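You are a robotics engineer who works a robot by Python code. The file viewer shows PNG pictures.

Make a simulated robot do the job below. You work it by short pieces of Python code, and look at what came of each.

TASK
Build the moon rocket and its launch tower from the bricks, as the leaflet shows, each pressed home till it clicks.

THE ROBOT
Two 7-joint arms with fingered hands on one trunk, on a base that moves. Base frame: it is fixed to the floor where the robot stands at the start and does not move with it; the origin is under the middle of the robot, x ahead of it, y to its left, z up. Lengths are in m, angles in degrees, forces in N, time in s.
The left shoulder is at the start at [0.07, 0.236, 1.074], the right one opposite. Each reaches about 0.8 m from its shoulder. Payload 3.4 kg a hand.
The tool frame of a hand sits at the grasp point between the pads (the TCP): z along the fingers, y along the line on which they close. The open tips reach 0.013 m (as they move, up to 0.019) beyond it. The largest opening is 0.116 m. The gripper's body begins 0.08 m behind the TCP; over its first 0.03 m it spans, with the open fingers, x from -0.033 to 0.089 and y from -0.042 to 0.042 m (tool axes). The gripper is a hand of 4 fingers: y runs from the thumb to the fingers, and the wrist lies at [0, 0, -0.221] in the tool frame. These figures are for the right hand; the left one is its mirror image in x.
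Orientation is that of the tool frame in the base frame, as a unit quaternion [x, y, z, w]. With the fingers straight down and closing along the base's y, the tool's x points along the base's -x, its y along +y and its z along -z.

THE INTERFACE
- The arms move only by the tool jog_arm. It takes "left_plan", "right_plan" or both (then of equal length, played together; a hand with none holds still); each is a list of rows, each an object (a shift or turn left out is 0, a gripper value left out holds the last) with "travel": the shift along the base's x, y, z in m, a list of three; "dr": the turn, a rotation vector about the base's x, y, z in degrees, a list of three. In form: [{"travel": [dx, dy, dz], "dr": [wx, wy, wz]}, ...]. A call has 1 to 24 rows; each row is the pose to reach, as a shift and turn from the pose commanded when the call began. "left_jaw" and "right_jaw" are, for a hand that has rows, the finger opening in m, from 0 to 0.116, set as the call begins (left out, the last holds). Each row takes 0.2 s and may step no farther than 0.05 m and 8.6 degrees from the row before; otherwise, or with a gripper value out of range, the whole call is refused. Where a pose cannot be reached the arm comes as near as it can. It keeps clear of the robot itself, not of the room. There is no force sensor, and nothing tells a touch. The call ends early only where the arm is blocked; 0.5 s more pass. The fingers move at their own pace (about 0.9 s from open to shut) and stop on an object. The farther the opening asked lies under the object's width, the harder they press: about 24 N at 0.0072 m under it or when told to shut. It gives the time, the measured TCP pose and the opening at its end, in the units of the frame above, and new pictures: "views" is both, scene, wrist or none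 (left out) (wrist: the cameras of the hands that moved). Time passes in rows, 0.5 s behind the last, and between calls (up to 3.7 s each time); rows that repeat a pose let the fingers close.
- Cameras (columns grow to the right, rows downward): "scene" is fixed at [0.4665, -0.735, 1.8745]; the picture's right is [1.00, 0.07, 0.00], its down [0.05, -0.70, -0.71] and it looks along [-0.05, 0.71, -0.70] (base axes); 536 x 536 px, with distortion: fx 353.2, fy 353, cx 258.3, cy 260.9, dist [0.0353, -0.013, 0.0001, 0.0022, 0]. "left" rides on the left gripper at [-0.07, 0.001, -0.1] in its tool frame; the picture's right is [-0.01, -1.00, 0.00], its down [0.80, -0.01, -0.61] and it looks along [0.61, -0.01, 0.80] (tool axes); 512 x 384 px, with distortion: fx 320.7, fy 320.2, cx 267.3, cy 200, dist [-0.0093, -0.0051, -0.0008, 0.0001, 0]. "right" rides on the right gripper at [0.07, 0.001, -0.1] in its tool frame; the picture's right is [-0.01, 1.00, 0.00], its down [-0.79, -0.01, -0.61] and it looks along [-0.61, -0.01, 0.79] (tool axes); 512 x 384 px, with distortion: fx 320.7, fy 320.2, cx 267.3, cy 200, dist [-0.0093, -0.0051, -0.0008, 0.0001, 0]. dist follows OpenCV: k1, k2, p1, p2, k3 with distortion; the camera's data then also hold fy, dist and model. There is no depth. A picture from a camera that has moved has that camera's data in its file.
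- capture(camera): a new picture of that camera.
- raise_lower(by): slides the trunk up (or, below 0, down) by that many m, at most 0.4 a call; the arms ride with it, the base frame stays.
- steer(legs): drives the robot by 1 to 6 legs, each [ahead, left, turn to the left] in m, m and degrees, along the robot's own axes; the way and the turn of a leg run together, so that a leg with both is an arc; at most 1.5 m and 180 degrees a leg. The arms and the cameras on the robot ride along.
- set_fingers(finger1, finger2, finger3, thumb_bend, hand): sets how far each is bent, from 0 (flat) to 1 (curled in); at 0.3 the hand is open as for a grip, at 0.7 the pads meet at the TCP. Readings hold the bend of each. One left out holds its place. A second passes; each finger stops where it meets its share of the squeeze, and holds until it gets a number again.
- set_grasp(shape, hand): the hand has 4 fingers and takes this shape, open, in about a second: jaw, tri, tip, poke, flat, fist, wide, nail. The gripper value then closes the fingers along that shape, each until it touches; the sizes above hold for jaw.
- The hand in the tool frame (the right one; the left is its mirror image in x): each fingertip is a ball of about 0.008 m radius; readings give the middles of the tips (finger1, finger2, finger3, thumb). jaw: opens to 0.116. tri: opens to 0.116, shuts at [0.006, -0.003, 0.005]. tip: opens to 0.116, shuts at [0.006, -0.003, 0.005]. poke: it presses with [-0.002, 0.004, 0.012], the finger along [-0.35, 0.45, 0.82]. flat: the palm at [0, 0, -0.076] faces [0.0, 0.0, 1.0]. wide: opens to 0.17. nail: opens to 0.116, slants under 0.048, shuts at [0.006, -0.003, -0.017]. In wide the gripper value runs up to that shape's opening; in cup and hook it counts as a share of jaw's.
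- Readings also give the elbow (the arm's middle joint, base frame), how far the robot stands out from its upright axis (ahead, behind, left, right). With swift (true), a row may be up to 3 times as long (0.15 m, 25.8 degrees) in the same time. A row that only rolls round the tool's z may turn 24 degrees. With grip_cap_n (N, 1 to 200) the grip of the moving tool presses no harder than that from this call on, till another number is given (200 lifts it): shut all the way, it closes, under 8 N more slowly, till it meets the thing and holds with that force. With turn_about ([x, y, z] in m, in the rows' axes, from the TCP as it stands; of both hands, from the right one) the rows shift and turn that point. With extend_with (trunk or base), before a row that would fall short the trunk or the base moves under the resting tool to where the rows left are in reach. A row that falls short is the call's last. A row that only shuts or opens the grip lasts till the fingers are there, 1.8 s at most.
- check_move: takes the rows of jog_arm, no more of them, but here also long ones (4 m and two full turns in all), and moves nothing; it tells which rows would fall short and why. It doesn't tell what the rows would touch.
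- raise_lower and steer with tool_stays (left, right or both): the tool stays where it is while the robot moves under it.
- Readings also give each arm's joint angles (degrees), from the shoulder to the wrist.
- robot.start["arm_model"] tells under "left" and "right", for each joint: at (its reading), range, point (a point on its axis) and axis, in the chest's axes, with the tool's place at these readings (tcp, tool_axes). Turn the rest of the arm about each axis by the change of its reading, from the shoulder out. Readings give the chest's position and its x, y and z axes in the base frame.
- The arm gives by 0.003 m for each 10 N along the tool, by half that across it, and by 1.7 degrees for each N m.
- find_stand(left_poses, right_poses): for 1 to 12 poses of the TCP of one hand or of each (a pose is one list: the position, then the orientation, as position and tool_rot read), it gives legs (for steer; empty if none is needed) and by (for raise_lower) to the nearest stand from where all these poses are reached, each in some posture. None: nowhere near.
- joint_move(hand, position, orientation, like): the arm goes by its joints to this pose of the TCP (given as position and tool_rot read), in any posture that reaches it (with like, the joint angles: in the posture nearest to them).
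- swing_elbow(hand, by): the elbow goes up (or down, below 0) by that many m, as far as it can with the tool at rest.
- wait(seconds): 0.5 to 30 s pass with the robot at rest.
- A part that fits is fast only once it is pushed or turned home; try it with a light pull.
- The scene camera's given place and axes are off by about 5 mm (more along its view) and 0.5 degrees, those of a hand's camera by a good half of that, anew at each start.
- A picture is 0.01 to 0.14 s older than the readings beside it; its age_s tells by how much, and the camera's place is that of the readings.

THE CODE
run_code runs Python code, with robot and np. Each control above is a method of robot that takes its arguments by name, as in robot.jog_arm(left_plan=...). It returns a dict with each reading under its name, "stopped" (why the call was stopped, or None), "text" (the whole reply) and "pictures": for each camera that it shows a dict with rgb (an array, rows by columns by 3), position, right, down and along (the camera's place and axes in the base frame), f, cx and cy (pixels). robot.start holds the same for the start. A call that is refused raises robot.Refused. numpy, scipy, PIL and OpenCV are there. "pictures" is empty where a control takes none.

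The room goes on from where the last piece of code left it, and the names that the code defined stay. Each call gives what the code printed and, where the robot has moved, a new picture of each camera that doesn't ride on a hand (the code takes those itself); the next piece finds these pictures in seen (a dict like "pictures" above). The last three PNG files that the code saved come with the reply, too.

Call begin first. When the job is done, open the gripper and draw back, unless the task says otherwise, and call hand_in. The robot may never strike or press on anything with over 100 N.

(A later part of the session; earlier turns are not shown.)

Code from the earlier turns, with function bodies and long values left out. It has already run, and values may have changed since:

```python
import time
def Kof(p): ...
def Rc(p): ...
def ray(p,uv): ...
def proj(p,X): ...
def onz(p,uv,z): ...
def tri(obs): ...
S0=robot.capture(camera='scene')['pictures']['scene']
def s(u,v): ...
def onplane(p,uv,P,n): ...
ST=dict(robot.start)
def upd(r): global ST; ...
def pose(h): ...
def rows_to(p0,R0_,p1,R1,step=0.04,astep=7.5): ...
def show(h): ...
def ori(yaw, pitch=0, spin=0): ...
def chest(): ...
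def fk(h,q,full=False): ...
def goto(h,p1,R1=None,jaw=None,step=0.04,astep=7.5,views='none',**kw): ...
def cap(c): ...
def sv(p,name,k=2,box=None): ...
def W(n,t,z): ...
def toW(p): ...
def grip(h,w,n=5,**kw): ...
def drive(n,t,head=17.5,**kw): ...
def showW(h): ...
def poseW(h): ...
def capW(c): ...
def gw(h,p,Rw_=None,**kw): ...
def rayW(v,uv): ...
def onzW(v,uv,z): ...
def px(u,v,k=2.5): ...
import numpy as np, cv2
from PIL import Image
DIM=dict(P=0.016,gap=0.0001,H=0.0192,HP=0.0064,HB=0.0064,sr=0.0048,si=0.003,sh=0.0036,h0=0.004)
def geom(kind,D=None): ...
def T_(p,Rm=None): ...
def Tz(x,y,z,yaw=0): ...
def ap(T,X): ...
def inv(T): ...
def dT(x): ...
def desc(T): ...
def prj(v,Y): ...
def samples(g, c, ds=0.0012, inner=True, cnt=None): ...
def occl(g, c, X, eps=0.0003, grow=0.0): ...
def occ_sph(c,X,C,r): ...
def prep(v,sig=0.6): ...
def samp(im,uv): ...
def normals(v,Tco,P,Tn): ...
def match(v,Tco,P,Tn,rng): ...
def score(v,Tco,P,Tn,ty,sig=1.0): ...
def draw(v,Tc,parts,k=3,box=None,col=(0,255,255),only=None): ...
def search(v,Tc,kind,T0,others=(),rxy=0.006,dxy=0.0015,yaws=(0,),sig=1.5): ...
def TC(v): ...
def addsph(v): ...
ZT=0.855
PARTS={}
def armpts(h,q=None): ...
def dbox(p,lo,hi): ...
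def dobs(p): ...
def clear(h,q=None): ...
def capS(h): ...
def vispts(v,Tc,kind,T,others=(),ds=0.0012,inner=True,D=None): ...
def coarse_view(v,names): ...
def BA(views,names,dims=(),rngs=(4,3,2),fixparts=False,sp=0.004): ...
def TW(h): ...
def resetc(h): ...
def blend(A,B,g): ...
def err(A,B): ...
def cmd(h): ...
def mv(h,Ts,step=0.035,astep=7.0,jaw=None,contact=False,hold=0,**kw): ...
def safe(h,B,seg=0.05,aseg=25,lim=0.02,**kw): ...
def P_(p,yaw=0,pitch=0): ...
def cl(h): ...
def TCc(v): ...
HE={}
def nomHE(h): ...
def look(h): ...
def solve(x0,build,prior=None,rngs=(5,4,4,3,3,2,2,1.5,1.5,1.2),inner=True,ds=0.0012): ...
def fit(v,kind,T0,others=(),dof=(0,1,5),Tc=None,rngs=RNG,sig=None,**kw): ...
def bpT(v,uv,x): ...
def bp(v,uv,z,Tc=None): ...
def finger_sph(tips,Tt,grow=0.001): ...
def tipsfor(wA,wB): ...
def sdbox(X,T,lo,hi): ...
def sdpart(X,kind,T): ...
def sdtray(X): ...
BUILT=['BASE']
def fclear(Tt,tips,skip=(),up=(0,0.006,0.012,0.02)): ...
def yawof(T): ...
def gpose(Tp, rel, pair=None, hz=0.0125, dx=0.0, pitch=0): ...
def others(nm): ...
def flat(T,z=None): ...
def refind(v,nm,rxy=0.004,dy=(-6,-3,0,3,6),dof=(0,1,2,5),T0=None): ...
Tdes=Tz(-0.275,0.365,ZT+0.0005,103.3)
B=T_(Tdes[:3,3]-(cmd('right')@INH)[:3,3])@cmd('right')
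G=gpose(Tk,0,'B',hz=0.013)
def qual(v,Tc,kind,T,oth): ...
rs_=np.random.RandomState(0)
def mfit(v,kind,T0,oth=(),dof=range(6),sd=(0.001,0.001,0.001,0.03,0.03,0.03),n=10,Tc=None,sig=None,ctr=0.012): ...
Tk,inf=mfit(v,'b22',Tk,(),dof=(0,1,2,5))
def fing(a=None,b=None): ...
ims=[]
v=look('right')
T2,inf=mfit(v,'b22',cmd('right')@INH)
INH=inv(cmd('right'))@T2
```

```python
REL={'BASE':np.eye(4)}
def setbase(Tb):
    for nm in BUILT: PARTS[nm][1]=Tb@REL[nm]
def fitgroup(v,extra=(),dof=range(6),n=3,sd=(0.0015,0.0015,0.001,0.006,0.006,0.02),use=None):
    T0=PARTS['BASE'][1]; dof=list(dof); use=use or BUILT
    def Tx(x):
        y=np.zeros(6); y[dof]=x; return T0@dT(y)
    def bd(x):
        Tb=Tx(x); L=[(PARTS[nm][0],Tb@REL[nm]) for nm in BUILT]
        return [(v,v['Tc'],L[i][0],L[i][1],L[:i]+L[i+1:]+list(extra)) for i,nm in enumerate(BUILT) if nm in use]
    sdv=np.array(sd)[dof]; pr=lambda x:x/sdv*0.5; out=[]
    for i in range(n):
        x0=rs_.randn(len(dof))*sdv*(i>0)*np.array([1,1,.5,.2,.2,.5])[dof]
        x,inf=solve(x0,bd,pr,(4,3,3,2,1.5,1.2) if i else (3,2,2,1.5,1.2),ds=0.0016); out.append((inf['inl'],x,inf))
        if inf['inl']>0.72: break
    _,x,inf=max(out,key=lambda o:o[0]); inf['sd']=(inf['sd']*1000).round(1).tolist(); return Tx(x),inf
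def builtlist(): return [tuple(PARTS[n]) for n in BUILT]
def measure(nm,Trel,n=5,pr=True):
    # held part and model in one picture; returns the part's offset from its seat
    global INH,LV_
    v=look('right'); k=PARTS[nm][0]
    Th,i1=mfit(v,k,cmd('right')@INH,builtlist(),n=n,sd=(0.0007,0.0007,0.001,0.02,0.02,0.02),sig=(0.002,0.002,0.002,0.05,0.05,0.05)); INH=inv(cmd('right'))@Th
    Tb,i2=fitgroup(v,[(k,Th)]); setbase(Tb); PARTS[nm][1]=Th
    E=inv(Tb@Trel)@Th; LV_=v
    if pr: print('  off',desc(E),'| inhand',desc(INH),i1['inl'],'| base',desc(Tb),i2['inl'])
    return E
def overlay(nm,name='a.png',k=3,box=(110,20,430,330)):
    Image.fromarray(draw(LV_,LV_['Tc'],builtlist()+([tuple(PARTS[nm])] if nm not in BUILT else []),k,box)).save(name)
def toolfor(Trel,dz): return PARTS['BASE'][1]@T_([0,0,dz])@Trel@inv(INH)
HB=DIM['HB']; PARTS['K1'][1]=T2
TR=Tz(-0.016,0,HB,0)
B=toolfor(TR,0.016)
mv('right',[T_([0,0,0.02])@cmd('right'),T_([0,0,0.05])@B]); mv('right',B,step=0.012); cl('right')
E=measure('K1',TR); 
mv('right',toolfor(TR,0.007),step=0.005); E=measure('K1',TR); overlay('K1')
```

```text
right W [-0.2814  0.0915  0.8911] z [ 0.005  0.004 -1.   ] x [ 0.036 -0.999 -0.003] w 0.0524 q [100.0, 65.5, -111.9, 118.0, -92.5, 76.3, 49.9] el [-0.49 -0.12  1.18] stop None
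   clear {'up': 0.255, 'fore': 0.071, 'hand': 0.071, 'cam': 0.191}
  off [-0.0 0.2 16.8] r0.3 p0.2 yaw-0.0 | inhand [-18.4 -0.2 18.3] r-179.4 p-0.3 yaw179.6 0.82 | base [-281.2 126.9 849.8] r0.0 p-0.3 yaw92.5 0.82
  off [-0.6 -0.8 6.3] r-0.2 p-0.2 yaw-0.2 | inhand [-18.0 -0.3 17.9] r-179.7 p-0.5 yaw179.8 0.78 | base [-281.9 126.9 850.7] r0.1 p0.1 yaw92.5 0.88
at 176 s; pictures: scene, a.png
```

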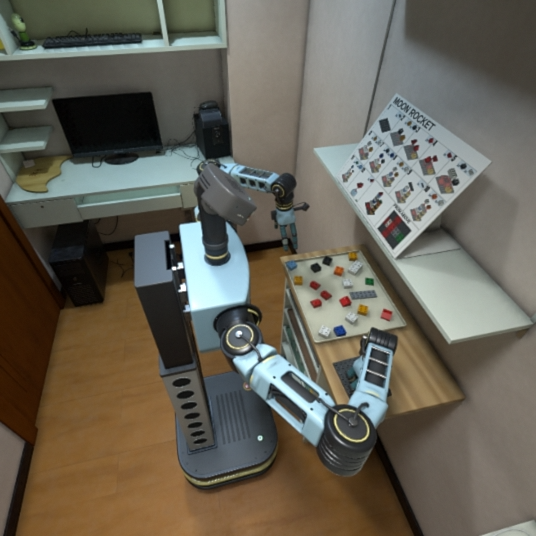

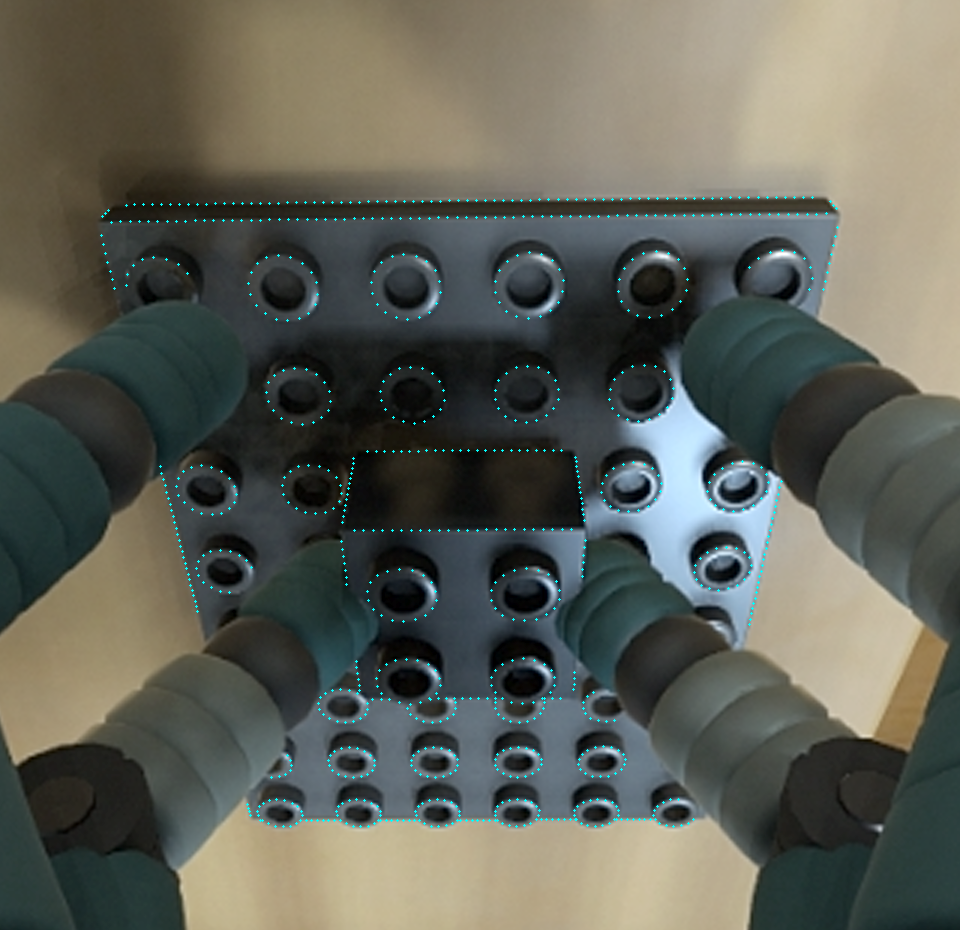

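```python
def nudge(d): return mv('right',T_(PARTS['BASE'][1][:3,:3]@np.array(d))@cmd('right'),contact=True,step=0.002)
mv('right',toolfor(TR,0.005),contact=True); E=measure('K1',TR,n=3)
for i in range(5):
    lat=-E[:2,3]*(E[2,3]>0.004)
    e=nudge([lat[0],lat[1],-0.0018]); print(e.round(1)); E=measure('K1',TR,n=3)
    if E[2,3]<0.0004: break
overlay('K1')
```

```text
off [0.5 -0.1 4.6] r0.1 p0.1 yaw-0.2 | inhand [-18.4 -0.3 18.3] r-179.6 p-0.3 yaw179.8 0.78 | base [-282.0 126.8 850.9] r0.1 p-0.2 yaw92.7 0.82
[ 0.8 -0.3  1.4 -0.  -0.  -0.2]
  off [-0.1 -0.0 4.1] r0.2 p0.7 yaw0.1 | inhand [-18.1 -0.2 18.1] r-179.4 p-0.8 yaw179.5 0.75 | base [-282.1 126.7 849.7] r0.1 p-0.2 yaw92.6 0.83
[ 1.   1.8  1.5 -0.  -0.  -0.3]
  off [0.0 0.0 3.7] r0.2 p1.0 yaw0.1 | inhand [-18.0 -0.2 17.9] r-179.4 p-1.2 yaw179.6 0.71 | base [-282.1 126.6 848.5] r0.1 p-0.1 yaw92.6 0.82
[-0.1  1.7  2.8  0.1 -0.1 -0.3]
  off [-0.2 -0.1 3.6] r0.1 p1.0 yaw-0.0 | inhand [-17.8 -0.4 17.2] r-179.4 p-1.4 yaw179.7 0.69 | base [-282.0 126.6 847.6] r0.2 p0.0 yaw92.6 0.83
[ 1.   1.4  3.5  0.3 -0.2 -0.3]
  off [-0.3 0.0 3.0] r0.3 p3.6 yaw0.2 | inhand [-17.3 -0.2 16.8] r-179.1 p-4.0 yaw179.5 0.7 | base [-282.1 126.1 846.7] r0.3 p0.1 yaw92.6 0.83
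[-0.1  1.   4.4  0.3 -0.2 -0.3]
  off [-0.4 0.0 2.5] r0.3 p5.1 yaw0.3 | inhand [-16.9 -0.2 16.5] r-179.1 p-5.6 yaw179.3 0.73 | base [-282.1 125.8 845.6] r0.3 p0.2 yaw92.6 0.83
at 180 s; pictures: scene, a.png
```

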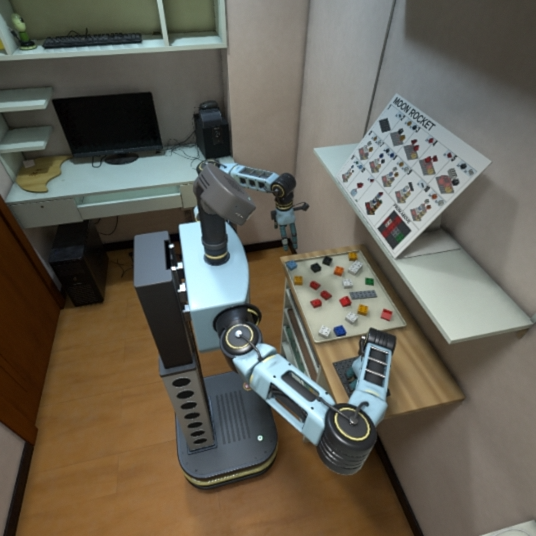

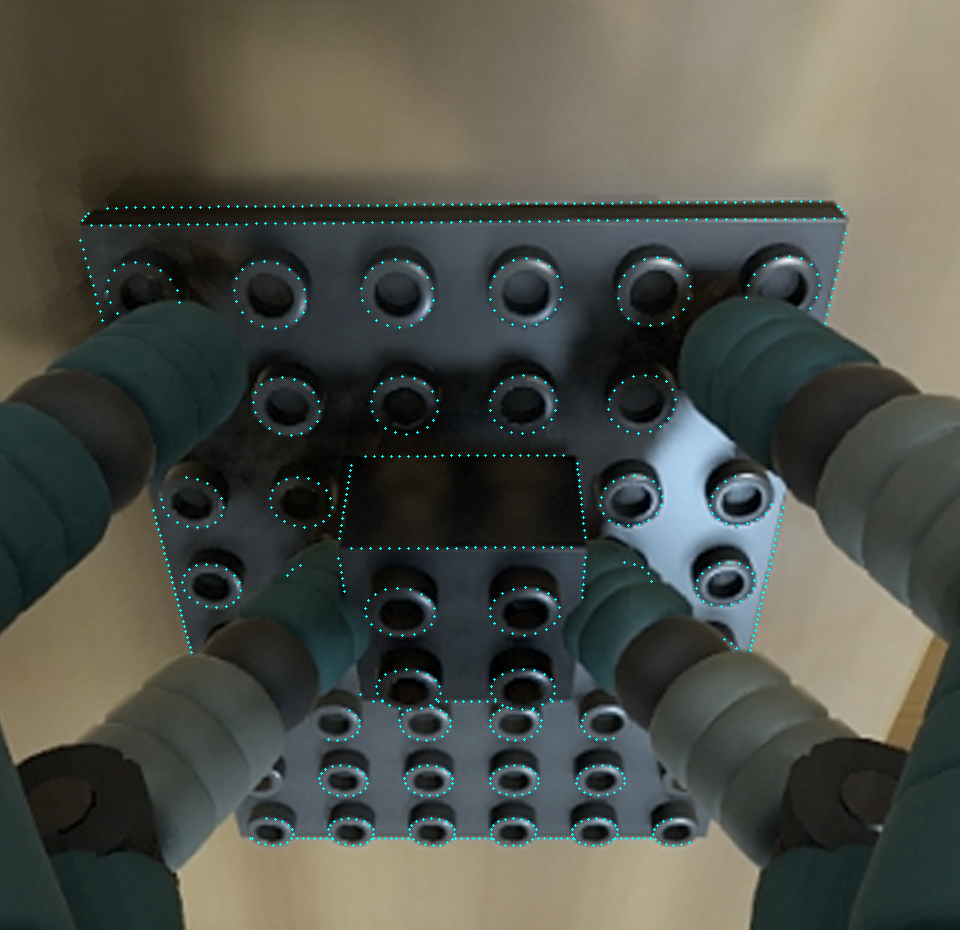

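```python
for d in ([-0.0008,0,0],[-0.0008,0,0],[0,0,-0.0015]):
    e=nudge(d); print(e.round(1),ST['right_fingertips'][1:3]); E=measure('K1',TR,n=5)
overlay('K1')
```

```text
[-0.2  1.4  4.2  0.3 -0.2 -0.3] [[-0.0191, 0.0176, 0.0057], [-0.019, -0.0182, 0.0062]]
  off [-0.3 -0.1 1.6] r-0.2 p4.1 yaw-0.2 | inhand [-17.3 -0.3 16.6] r-179.6 p-4.6 yaw179.9 0.75 | base [-282.1 125.3 846.5] r0.3 p0.1 yaw92.6 0.82
[-0.2  2.1  4.1  0.3 -0.2 -0.3] [[-0.0191, 0.0176, 0.0057], [-0.019, -0.0182, 0.0062]]
  off [-0.4 -0.2 1.1] r-0.3 p2.8 yaw-0.3 | inhand [-17.6 -0.5 16.7] r-179.6 p-3.3 yaw180.0 0.72 | base [-282.0 124.9 846.8] r0.4 p0.1 yaw92.6 0.82
[-0.   2.3  5.2  0.3 -0.2 -0.3] [[-0.0191, 0.0176, 0.0057], [-0.019, -0.0182, 0.0062]]
  off [-0.3 -0.2 1.0] r-0.3 p1.4 yaw-0.2 | inhand [-17.8 -0.3 16.6] r-179.7 p-1.9 yaw180.0 0.74 | base [-282.1 125.1 845.5] r0.3 p0.1 yaw92.6 0.82
at 181 s; pictures: scene, a.png
```

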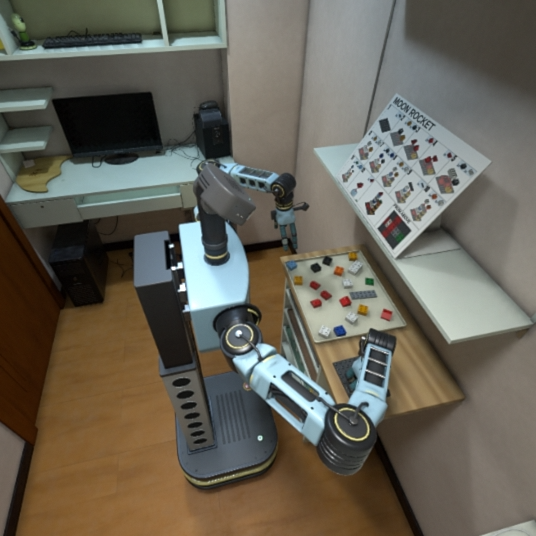

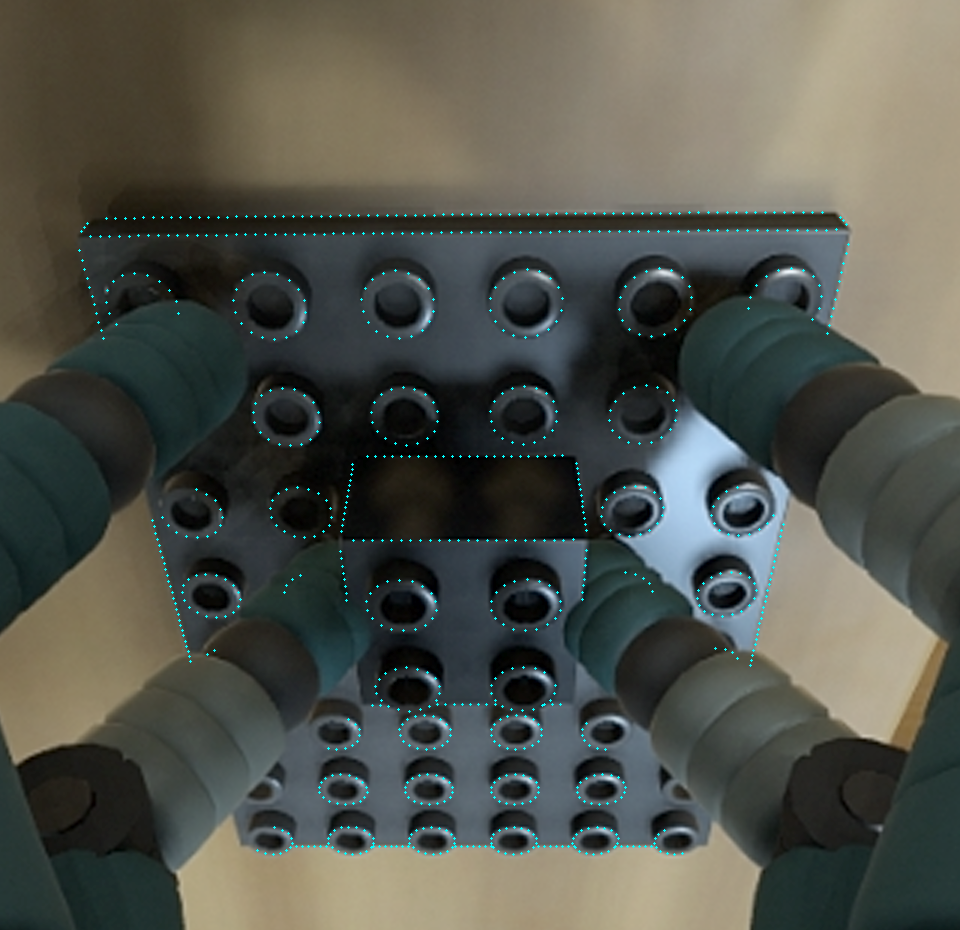

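```python
for d in ([0,0,-0.0015],[0,0,-0.0015],[0,0,-0.0015]):
    e=nudge(d); print(e.round(1),ST['right_fingertips']); E=measure('K1',TR,n=5)
overlay('K1')
```

```text
[-0.   2.3  6.7  0.2  0.  -0.2] [[0.019, 0.0339, 0.0051], [-0.0191, 0.0176, 0.0057], [-0.019, -0.0182, 0.0062], [0.019, -0.0342, 0.0052]]
  off [-0.4 -0.2 0.7] r-0.3 p-0.0 yaw-0.1 | inhand [-18.1 -0.3 16.6] r-179.8 p-0.4 yaw179.9 0.82 | base [-282.2 125.4 844.4] r0.2 p0.0 yaw92.6 0.82
[-0.   2.3  8.2 -0.1 -0.1 -0.1] [[0.019, 0.0339, 0.0051], [-0.0191, 0.0176, 0.0057], [-0.019, -0.0182, 0.0062], [0.019, -0.0342, 0.0052]]
  off [0.1 -0.1 0.4] r-0.1 p-0.5 yaw-0.1 | inhand [-18.6 -0.2 16.9] r-179.8 p0.2 yaw179.9 0.77 | base [-282.1 125.4 842.9] r0.1 p-0.0 yaw92.5 0.8
[-0.   2.3  9.3 -0.2 -0.  -0.1] [[0.0193, 0.0339, 0.0039], [-0.0191, 0.0176, 0.0057], [-0.019, -0.0182, 0.0062], [0.019, -0.0342, 0.0052]]
  off [0.2 -0.0 0.3] r0.0 p-0.8 yaw-0.2 | inhand [-18.7 -0.2 16.7] r-179.7 p0.5 yaw-180.0 0.74 | base [-282.1 125.4 841.7] r-0.0 p-0.1 yaw92.5 0.79
at 183 s; pictures: scene, a.png
```

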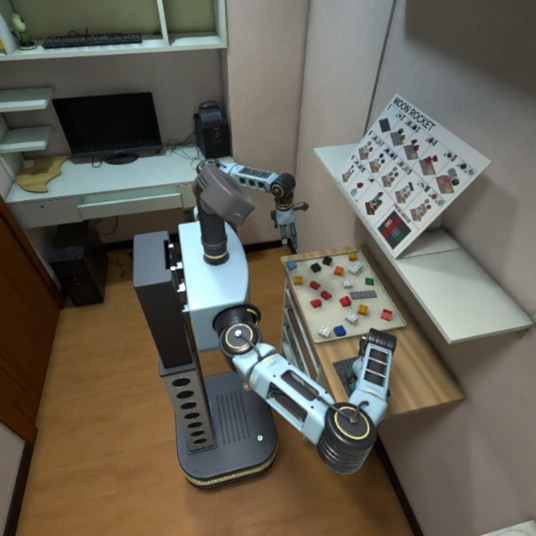

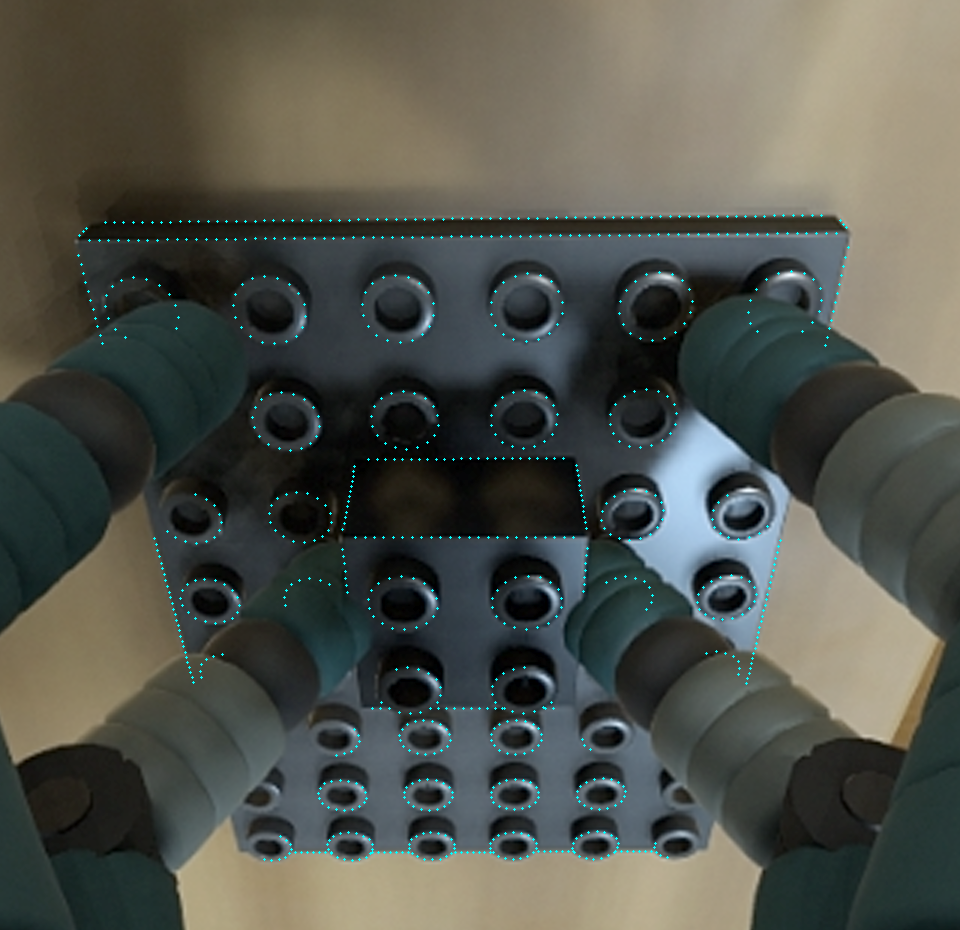

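```python
def look(h):
    v=capW(h); v['Tt']=cmd(h); v['Tc']=v['Tt']@HE[h]; v['sph']=[finger_sph(v['tips'],v['Tt'])]
    return v
def nudge(d,step=0.002):
    e=mv('right',T_(PARTS['BASE'][1][:3,:3]@np.array(d))@cmd('right'),contact=True,step=step); return e
def shiftbase(dz): setbase(T_([0,0,dz])@PARTS['BASE'][1])
e=nudge([0.001,0,0.008]); shiftbase(0.008); print(e.round(1)); E=measure('K1',TR)
e=nudge([0,0,0.005]); shiftbase(0.004); print(e.round(1)); E=measure('K1',TR); overlay('K1')
```

```text
[ 0.2  1.5  2.1 -0.1  0.1 -0.2]
  off [-0.0 0.0 0.5] r0.1 p-0.4 yaw0.0 | inhand [-18.4 0.0 17.0] r-179.6 p0.2 yaw179.8 0.81 | base [-282.3 126.4 849.2] r0.0 p-0.1 yaw92.5 0.84
[ 0.9  0.1  0.7 -0.2 -0.  -0.3]
  off [-0.1 0.0 0.5] r0.1 p-0.4 yaw0.3 | inhand [-18.0 -0.1 17.6] r-179.4 p-1.0 yaw179.5 0.83 | base [-282.2 125.9 853.3] r0.2 p1.0 yaw92.5 0.84
at 185 s; pictures: scene, a.png
```

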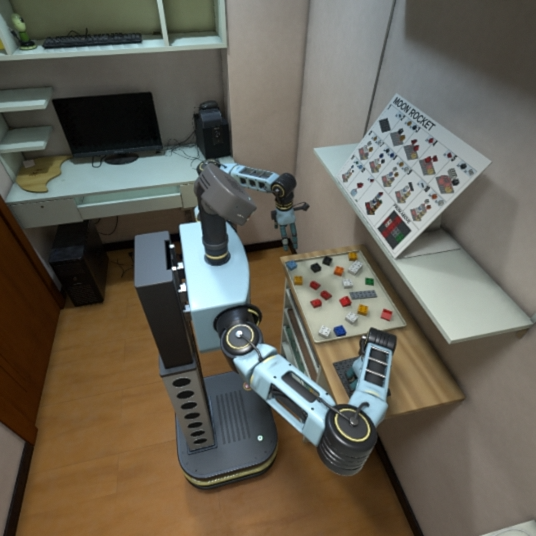

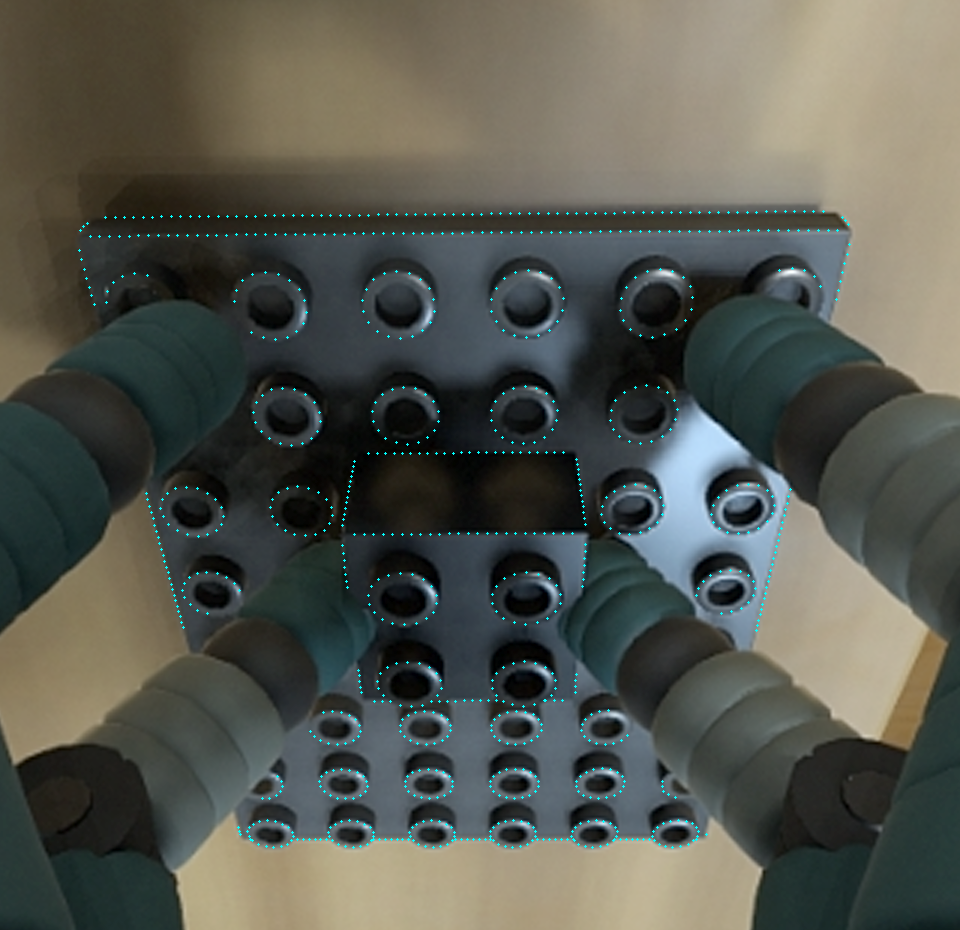

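```python
nudge([0,0,-0.004]); shiftbase(-0.003); fing(None,0.53)
def seat(nm,Trel,v=None,pr=True):
    global LV_
    v=v or look('right'); k=PARTS[nm][0]; keep=nm in BUILT
    if keep: BUILT.remove(nm)
    try:
        Tb,i2=fitgroup(v,[(k,PARTS['BASE'][1]@Trel)]); setbase(Tb)
        Th,i1=mfit(v,k,Tb@Trel,builtlist(),n=6,sd=(0.0005,0.0005,0.001,0.015,0.015,0.01),sig=(0.0004,0.0004,0.004,0.05,0.05,0.02))
    finally:
        if keep: BUILT.append(nm)
    PARTS[nm][1]=Th; E=inv(Tb@Trel)@Th; LV_=v
    if pr: print('  seat',nm,desc(E),i1['inl'],'| base',desc(Tb),i2['inl'])
    return E
seat('K1',TR)
mv('right',T_([0,0,0.03])@cmd('right'),step=0.01); seat('K1',TR)
fing(0.4,0.70); fing(0.4,0.70)
Tp=PARTS['BASE'][1]@TR; G=gpose(flat(Tp),0,'B',hz=0.0192+0.004+0.0075)
mv('right',T_([0,0,0.003])@G,step=0.005); 
for i in range(6):
    e=nudge([0,0,-0.003]); print(e.round(1),ST['right_fingertips'][1:3])
    if e[2]>10: break
sv(look('right'),'a.png',2)
mv('right',T_([0,0,0.02])@G,step=0.005,contact=True); fing(0.45,0.45); seat('K1',TR); overlay('K1','b.png')
```

```text
tips [[32.7, 3.9], [30.8, 5.3], [-30.5, 6.3], [-34.2, 5.2]] [0.53, 0.54, 0.54, 0.52]
  seat K1 [0.1 0.0 0.4] r0.2 p-0.5 yaw0.1 0.78 | base [-282.0 126.7 850.9] r0.1 p-0.2 yaw92.6 0.85
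  seat K1 [0.0 -0.1 0.2] r0.2 p-0.1 yaw-0.0 0.84 | base [-281.6 125.7 850.9] r0.1 p-0.1 yaw92.6 0.84
  tips [[51.0, 5.4], [8.7, 4.9], [-9.5, 4.8], [-51.9, 4.9]] [0.4, 0.7, 0.69, 0.39]
  tips [[51.0, 5.4], [8.0, 4.8], [-7.9, 5.4], [-51.9, 4.9]] [0.4, 0.7, 0.7, 0.39]
[ 1.1  0.   1.7 -0.1  0.  -0.1] [[-0.02, 0.008, 0.0048], [-0.0191, -0.0079, 0.0054]]
[ 0.8  0.   4.4 -0.1 -0.2 -0.1] [[-0.0192, 0.0083, 0.0037], [-0.0189, -0.0082, 0.004]]
[ 0.2  1.7  7.   0.1 -0.3 -0. ] [[-0.0192, 0.0083, 0.0037], [-0.0186, -0.0066, 0.0046]]
[-0.3  1.7 10.4  0.1 -0.3 -0.1] [[-0.0187, 0.008, 0.0055], [-0.019, -0.0082, 0.0053]]
  tips [[44.6, 5.6], [42.3, 5.0], [-42.2, 4.8], [-44.7, 4.5]] [0.45, 0.47, 0.47, 0.44]
  seat K1 [-0.8 0.4 2.7] r1.2 p0.4 yaw0.0 0.85 | base [-282.1 128.0 849.3] r-0.8 p-1.1 yaw92.4 0.58
at 197 s; pictures: scene, a.png, b.png
```

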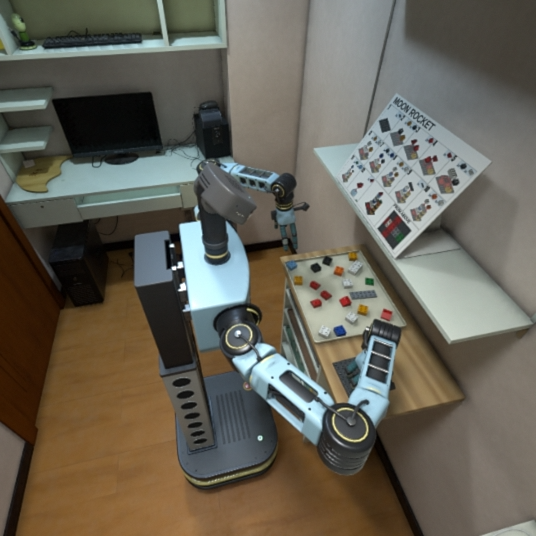

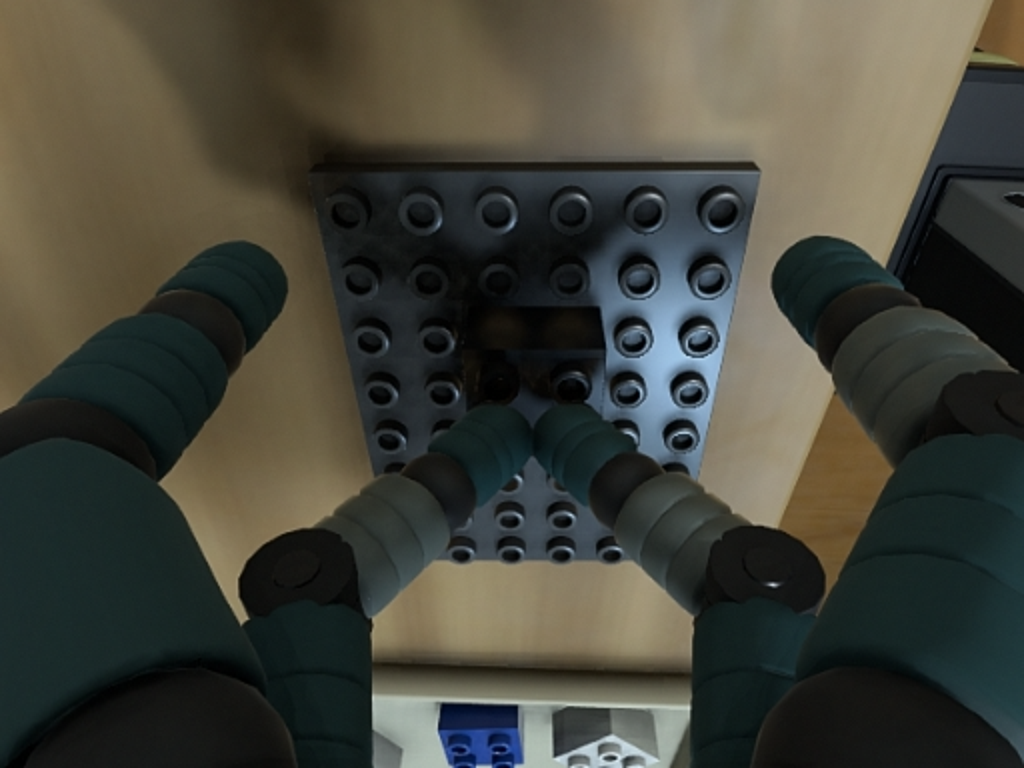

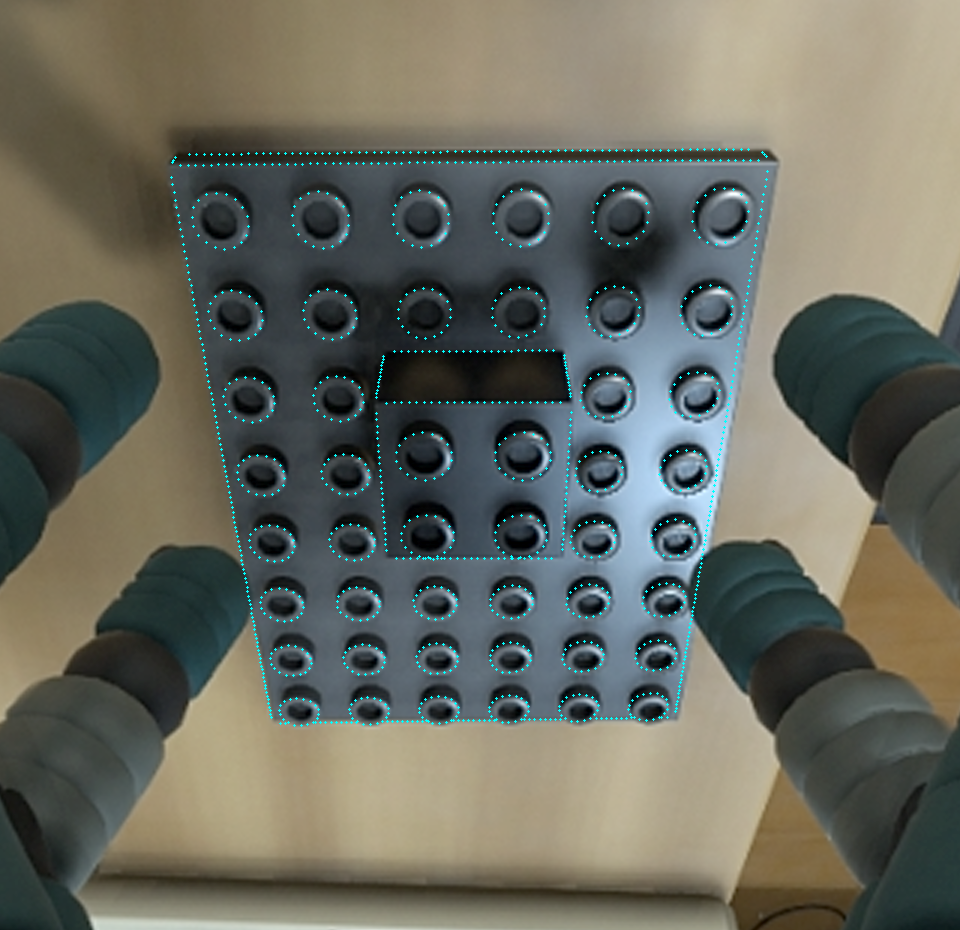

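```python
from scipy.optimize import minimize
def pooled(v,L,extra,use,ds=0.002):
    out=[]
    for i,(k,Tp) in enumerate(L):
        if not use[i]: continue
        P,Tn,ty,ok,c=vispts(v,v['Tc'],k,Tp,L[:i]+L[i+1:]+list(extra),ds,False); out.append((ap(Tp,P[ok]),Tn[ok]@Tp[:3,:3].T,ty[ok]))
    return [np.concatenate(z) for z in zip(*out)]
def fitgroup(v,extra=(),dof=range(6),n=4,sd=(0.003,0.003,0.002,0.004,0.004,0.02),use=None,r=0.003,yr=(0,)):
    T0=PARTS['BASE'][1]; dof=list(dof); use=use or BUILT
    P,Tn,ty=pooled(v,[(PARTS[nm][0],T0@REL[nm]) for nm in BUILT],extra,[nm in use for nm in BUILT])
    s_=slice(None,None,max(1,len(P)//450)); P,Tn,ty=P[s_],Tn[s_],ty[s_]; Ti=inv(v['Tc']); C=T_(T0[:3,3]); Ci=inv(C)
    Dx=lambda y: C@Tz(y[0],y[1],y[2],y[3]*1000)@Ci
    g=np.arange(-r,r+1e-9,0.001)
    cands=sorted([(-score(v,Ti@Dx((a,b,c,y/1000)),P,Tn,ty,1.2),a,b,c,y/1000) for a in g for b in g for c in (-0.002,0,0.002) for y in yr])
    best=None
    for cnd in cands[:3]:
        y0=np.array(cnd[1:]); o=minimize(lambda y:-score(v,Ti@Dx(y),P,Tn,ty,0.8),y0,method='Nelder-Mead',options=dict(initial_simplex=np.vstack([y0,y0+np.eye(4)*0.0007]),xatol=5e-5,fatol=1e-3,maxfev=120))
        if best is None or o.fun<best.fun: best=o
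    T1=flat(Dx(best.x)@T0)
    def Tx(x):
        y=np.zeros(6); y[dof]=x; return T1@dT(y)
    def bd(x):
        Tb=Tx(x); L=[(PARTS[nm][0],Tb@REL[nm]) for nm in BUILT]
        return [(v,v['Tc'],L[i][0],L[i][1],L[:i]+L[i+1:]+list(extra)) for i,nm in enumerate(BUILT) if nm in use]
    sdv=np.array(sd)[dof]; pr=lambda x:x/sdv*0.5
    x,inf=solve(np.zeros(len(dof)),bd,pr,(2.4,2,1.5,1.5,1.2),ds=0.0016); inf['sd']=(inf['sd']*1000).round(1).tolist(); return Tx(x),inf
setbase(flat(PARTS['BASE'][1],0.8508))
t0=time.time(); seat('K1',TR,v=LV_); print(time.time()-t0)
mv('right',P_((-0.282,0.085,0.895),92,22)); seat('K1',TR); overlay('K1'); sv(LV_,'b.png',4,(130,0,400,240))
```

```text
seat K1 [-0.1 -0.0 0.5] r0.3 p-0.5 yaw0.1 0.85 | base [-282.6 127.0 851.3] r0.1 p-0.2 yaw92.4 0.82
1.0355486869812012
  seat K1 [0.1 -0.1 0.2] r0.0 p-0.3 yaw-0.1 0.76 | base [-282.0 127.0 851.2] r0.2 p-0.3 yaw92.2 0.8
at 199 s; pictures: scene, a.png, b.png
```

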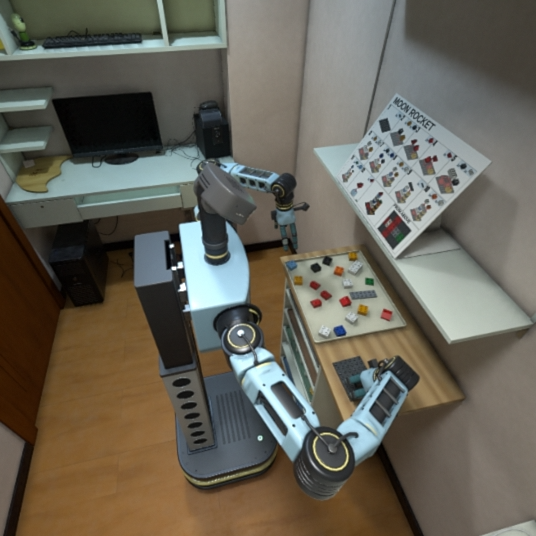

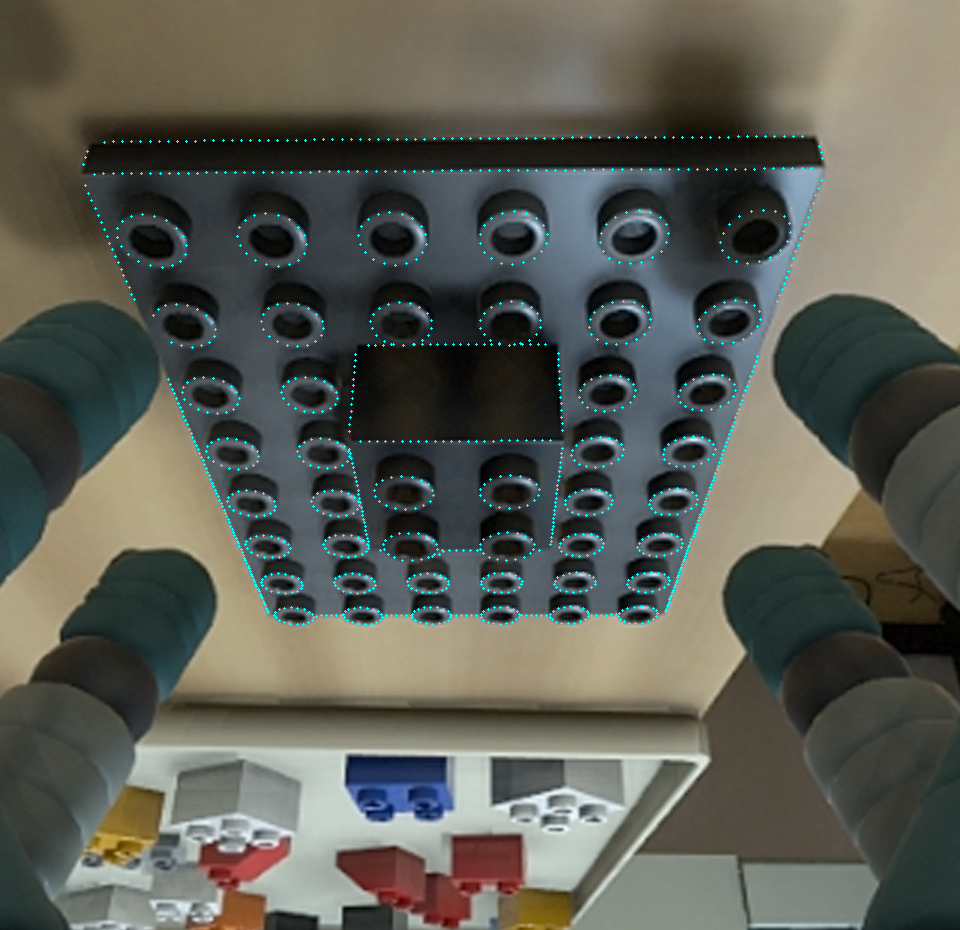

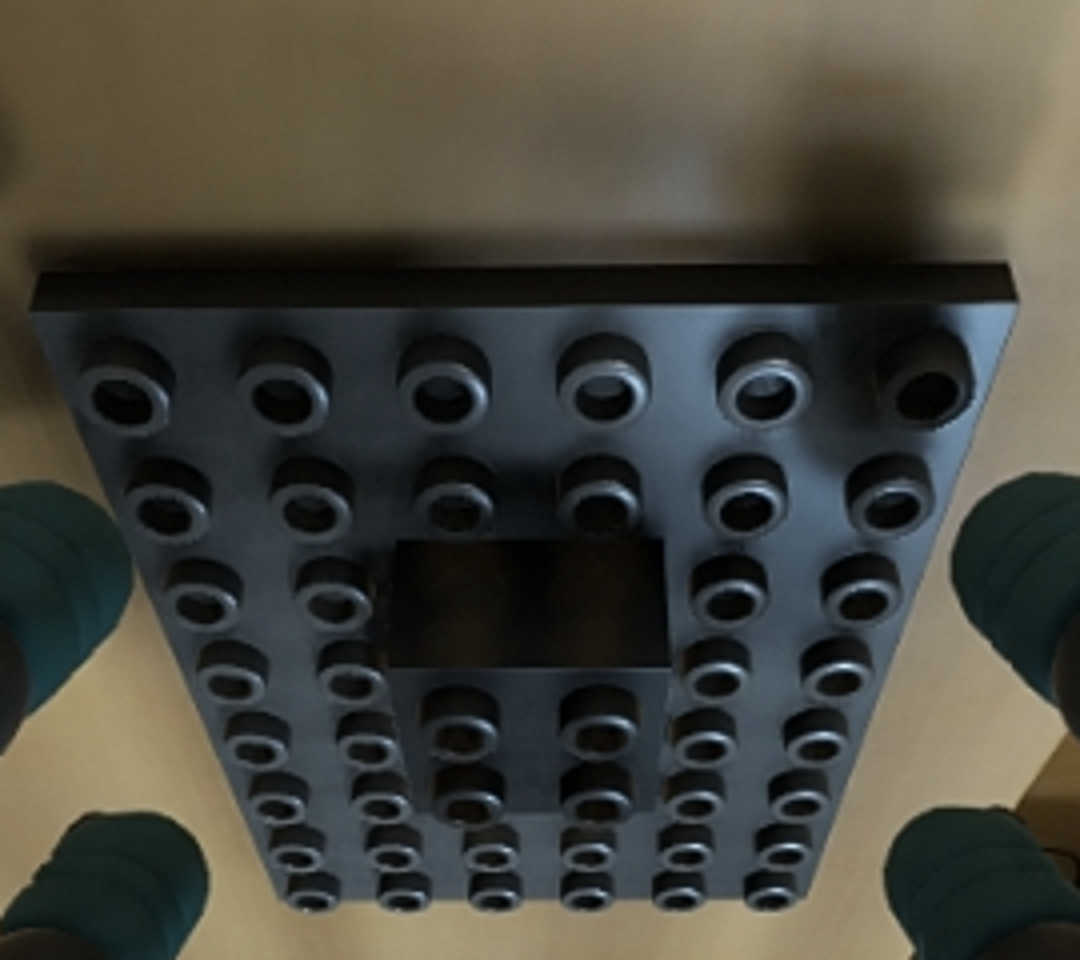

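```python
ZB=0.8509
def commit(nm,Trel,dz=0.00025):
    REL[nm]=T_([0,0,dz])@Trel
    if nm not in BUILT: BUILT.append(nm)
    setbase(flat(PARTS['BASE'][1],ZB))
commit('K1',TR)
def bend(w): return float(np.interp(w/2+0.008,[0.008,0.0238,0.0303,0.0382,0.0515,0.0661],[0.70,0.59,0.545,0.49,0.40,0.30]))
def options(nm,rels=(0,90,180,270),wAs=(0.0,0.03,0.05,0.08,0.116),wB=0.040,pair='B',**kw):
    Tp=PARTS[nm][1]
    for rel in rels:
        G=gpose(Tp,rel,pair,**kw); o=[]
        for wA in wAs:
            f=fclear(G,tipsfor(wA,wB) if pair=='B' else tipsfor(wB,wA),skip=[nm]); f=[x for x in f if not(x[0]=='tray' and x[1]>=kw.get('hz',0.0125)*1000-8.2)]; o.append((wA,f[0]))
        print(nm,'rel',rel,'head %.0f'%((yawof(Tp)+rel)%360),o)
def setf(wA,wB,tol=0.003):
    for i in range(3):
        kw=dict(finger1=bend(wA),thumb_bend=bend(wA),finger2=bend(wB),finger3=bend(wB)); upd(robot.set_fingers(hand='right',**kw))
        if np.abs(np.array(ST['right_fingertips'])[:,1]-tipsfor(wA,wB)[:,1]).max()<tol: break
def headof(T):
    y=T[:3,1]; return np.degrees(np.arctan2(-y[0],y[1]))
def travel(B,zsafe,lim=0.015):
    # up, across, down; the heading goes the way that keeps joint 7 in range
    A=cmd('right'); h0=(headof(A)+20)%360-20; h1=(headof(B)+20)%360-20
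    U=A.copy(); U[2,3]=max(A[2,3],zsafe); V_=B.copy(); V_[2,3]=max(B[2,3],zsafe)
    if U[2,3]>A[2,3]+1e-4: mv('right',U,step=0.02)
    if abs(h1-h0)>150:
        M=T_((U[:3,3]+V_[:3,3])/2,ori((h0+h1)/2)); safe('right',M,seg=0.08,aseg=60,lim=lim)
    safe('right',V_,seg=0.08,aseg=60,lim=lim)
    if V_[2,3]>B[2,3]+1e-4: mv('right',B,step=0.02)
def hover(nm,rel,wA=0.05,wB=0.040,pair='B',zsafe=0.93,up=0.032,**kw):
    G=gpose(PARTS[nm][1],rel,pair,**kw); travel(T_([0,0,up])@G,zsafe)
    setf(*((wA,wB) if pair=='B' else (wB,wA))); global LV_
    v=look('right'); LV_=v; Tk,inf=refind(v,nm,rxy=0.004,dy=(-4,0,4)); print(nm,desc(Tk),inf,'moved',err(PARTS[nm][1],Tk).round(1))
    Image.fromarray(draw(v,v['Tc'],[(PARTS[nm][0],Tk)],2)).save('h.png')
    if inf['inl']<0.55: raise RuntimeError('part not found')
    PARTS[nm][1]=Tk; cl('right')
def grab(nm,rel,pair='B',lift=0.035,b=0.68,**kw):
    global INH,LV_
    k=PARTS[nm][0]; G=gpose(PARTS[nm][1],rel,pair,**kw)
    mv('right',T_([0,0,0.018])@G,step=0.01,contact=True); e=mv('right',G,step=0.006,contact=True)
    v=look('right'); Tk,inf=mfit(v,k,PARTS[nm][1],others(nm),dof=(0,1,2,5),n=6); G=gpose(Tk,rel,pair,**kw); d=err(cmd('right'),G); print('  at grasp',e.round(1),d.round(1),inf['inl'])
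    if inf['inl']<0.5 or np.abs(d[:3]).max()>4: LV_=v; sv(v,'a.png'); raise RuntimeError('check')
    if np.abs(d[:3]).max()>0.7 or abs(d[5])>1: mv('right',G,contact=True)
    f=(lambda x:fing(None,x)) if pair=='B' else (lambda x:fing(x,None))
    f(0.615); f(b)
    INH=inv(cmd('right'))@Tk
    mv('right',T_([0,0,lift])@cmd('right'),step=0.008,contact=True)
    v=look('right'); Th,inf=mfit(v,k,cmd('right')@INH,n=10); INH=inv(cmd('right'))@Th; PARTS[nm][1]=Th; LV_=v
    print('  held',desc(INH),inf); Image.fromarray(draw(v,v['Tc'],[(k,Th)],3,(130,60,410,320))).save('g.png')
    if inf['inl']<0.55: raise RuntimeError('grasp check')
def align(nm,Trel,zsafe=0.93,wA=None):
    B=toolfor(Trel,0.016); travel(T_([0,0,0.015])@B,zsafe)
    if wA is not None: fing(bend(wA),None)
    mv('right',B,step=0.008); E=measure(nm,Trel)
    mv('right',toolfor(Trel,0.008),step=0.004,contact=True); E=measure(nm,Trel)
    for i in range(3):
        mv('right',toolfor(Trel,0.0058),step=0.004,contact=True); E=measure(nm,Trel)
        if np.abs(E[:2,3]).max()<0.00045 and np.abs(err(np.eye(4),E)[3:]).max()<0.8: break
    overlay(nm,'p.png'); return E
def dev(): return err(cmd('right'),TW('right'))
def press(nm,Trel,E,fmax=11.5,fmin=8.5,dz=0.002,gp=(0,0,0.013),nmax=12,zok=0.0008):
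    z0=INH[2,3]; e=dev(); zb=PARTS['BASE'][1][2,3]; gp=np.array(gp)
    for i in range(nmax):
        off=Trel[:3,:3]@(ap(E,gp)-gp); lat=np.clip(-off[:2]*0.9,-0.0012,0.0012)
        e2=nudge([lat[0],lat[1],-dz]); setbase(T_([0,0,-np.clip(e2[2]-e[2],0,dz*1000)/1000])@PARTS['BASE'][1]); e=e2
        E=measure(nm,Trel,n=3,pr=False); sq=(zb-PARTS['BASE'][1][2,3])*1000
        print('   press',desc(E),'give %.1f / %.1f'%(sq,e[2]),'slip %.1f'%((z0-INH[2,3])*1000))
        if max(sq,e[2]-1)>fmax or z0-INH[2,3]>0.0045: break
        if E[2,3]<zok and sq>fmin: break
        if np.abs(err(np.eye(4),E)[3:5]).max()>8: break
    overlay(nm,'p.png'); return E,sq
def release(nm,Trel,sq,b=0.55,up=0.03):
    nudge([0,0,max(sq-1.0,0)/1000],0.004); setbase(flat(PARTS['BASE'][1],ZB-0.0005)); fing(None,b)
    mv('right',T_([0,0,up])@cmd('right'),step=0.008,contact=True); E=seat(nm,Trel); overlay(nm,'r.png'); return E
options('Y2'); options('Y1')
```

```text
Y2 rel 0 head 56 [(0.0, ('W2', -5.2)), (0.03, ('W2', -10.3)), (0.05, ('W2', -13.6)), (0.08, ('W2', -4.8)), (0.116, ('R2', 9.2))]
Y2 rel 90 head 146 [(0.0, ('W2', 6.9)), (0.03, ('W2', 6.9)), (0.05, ('W2', 6.9)), (0.08, ('W2', 6.9)), (0.116, ('tray', 3.7))]
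Y2 rel 180 head 236 [(0.0, ('R2', 9.2)), (0.03, ('GP', 6.7)), (0.05, ('GP', 2.8)), (0.08, ('R2', 0.8)), (0.116, ('R2', -6.4))]
Y2 rel 270 head 326 [(0.0, ('R2', -3.4)), (0.03, ('W2', -5.5)), (0.05, ('W2', -10.9)), (0.08, ('W2', -14.3)), (0.116, ('W2', -7.0))]
Y1 rel 0 head 73 [(0.0, ('tray', -8.5)), (0.03, ('tray', -8.5)), (0.05, ('tray', -8.5)), (0.08, ('tray', -8.5)), (0.116, ('tray', -8.5))]
Y1 rel 90 head 163 [(0.0, ('R4', -1.5)), (0.03, ('R4', -2.0)), (0.05, ('R4', 5.8)), (0.08, ('R4', 17.6)), (0.116, ('K2', 9.3))]
Y1 rel 180 head 253 [(0.0, ('tray', -8.5)), (0.03, ('tray', -8.5)), (0.05, ('tray', -8.5)), (0.08, ('tray', -8.5)), (0.116, ('tray', -8.5))]
Y1 rel 270 head 343 [(0.0, ('tray', -1.0)), (0.03, ('tray', -5.0)), (0.05, ('tray', -7.8)), (0.08, ('tray', -8.0)), (0.116, ('LB', -3.3))]
at 199 s; pictures: none, as the robot has not moved
```

```python
for uv in [(595,632),(660,622),(440,600),(575,588)]: print(toW(onz(S0,(uv[0]/2.5,uv[1]/2.5),0)))
mv('right',P_((-0.29,0.12,0.93),110,0))
mv('left',T_([0,0,0.05])@cmd('left'))
upd(robot.raise_lower(by=-0.07,tool_stays='right')); resetc('left'); mv('right',cmd('right')); cl('right'); cl('left')
mv('right',P_((-0.27,0.33,0.915),146,0)); cl('right')
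hover('Y2',90,wA=0.05,zsafe=0.90,up=0.03)
```

```text
[-0.3771  1.6621  0.    ]
[-0.1699  1.6586  0.    ]
[-0.8323  1.9282  0.    ]
[-0.3991  1.8839 -0.    ]
right W [-0.2887  0.1214  0.9296] z [ 0.001  0.001 -1.   ] x [ 0.344 -0.939 -0.001] w 0.0744 q [111.0, 62.9, -104.4, 120.5, -79.7, 88.9, 36.2] el [-0.48 -0.12  1.15] stop None
   clear {'up': 0.251, 'fore': 0.054, 'hand': 0.054, 'cam': 0.149}
left W [-0.3556  0.6497  0.9887] z [ 0.084 -0.003 -0.996] x [-0.996  0.    -0.084] w 0.1155 q [130.7, 86.1, -107.9, 134.5, -75.7, 100.8, -40.5] el [-0.58  0.86  1.13] stop None
   clear {'up': 0.331, 'fore': 0.126, 'hand': 0.125, 'cam': 0.103}
right W [-0.2695  0.3314  0.9139] z [-0.004  0.002 -1.   ] x [ 0.829 -0.56  -0.004] w 0.0744 q [104.1, 21.3, -99.0, 99.9, -77.6, 84.0, 20.9] el [-0.37  0.04  1.16] stop None
   clear {'up': 0.111, 'fore': 0.046, 'hand': 0.046, 'cam': 0.152}
Y2 [-153.5 354.1 854.6] r0.0 p0.0 yaw56.4 {'n': 258, 'inl': 0.91, 'med': 0.17} moved [-2.8 -0.5 -0.4  0.   0.   0.1]
right W [-0.1329  0.3442  0.9025] z [ 0.001  0.002 -1.   ] x [ 0.833 -0.553 -0.   ] w 0.0534 q [97.6, 2.8, -99.3, 53.5, -78.8, 87.3, -6.5] el [-0.35  0.13  1.13] stop None
   clear {'up': 0.106, 'fore': 0.024, 'hand': 0.027, 'cam': 0.044}
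at 209 s; pictures: scene, h.png
```

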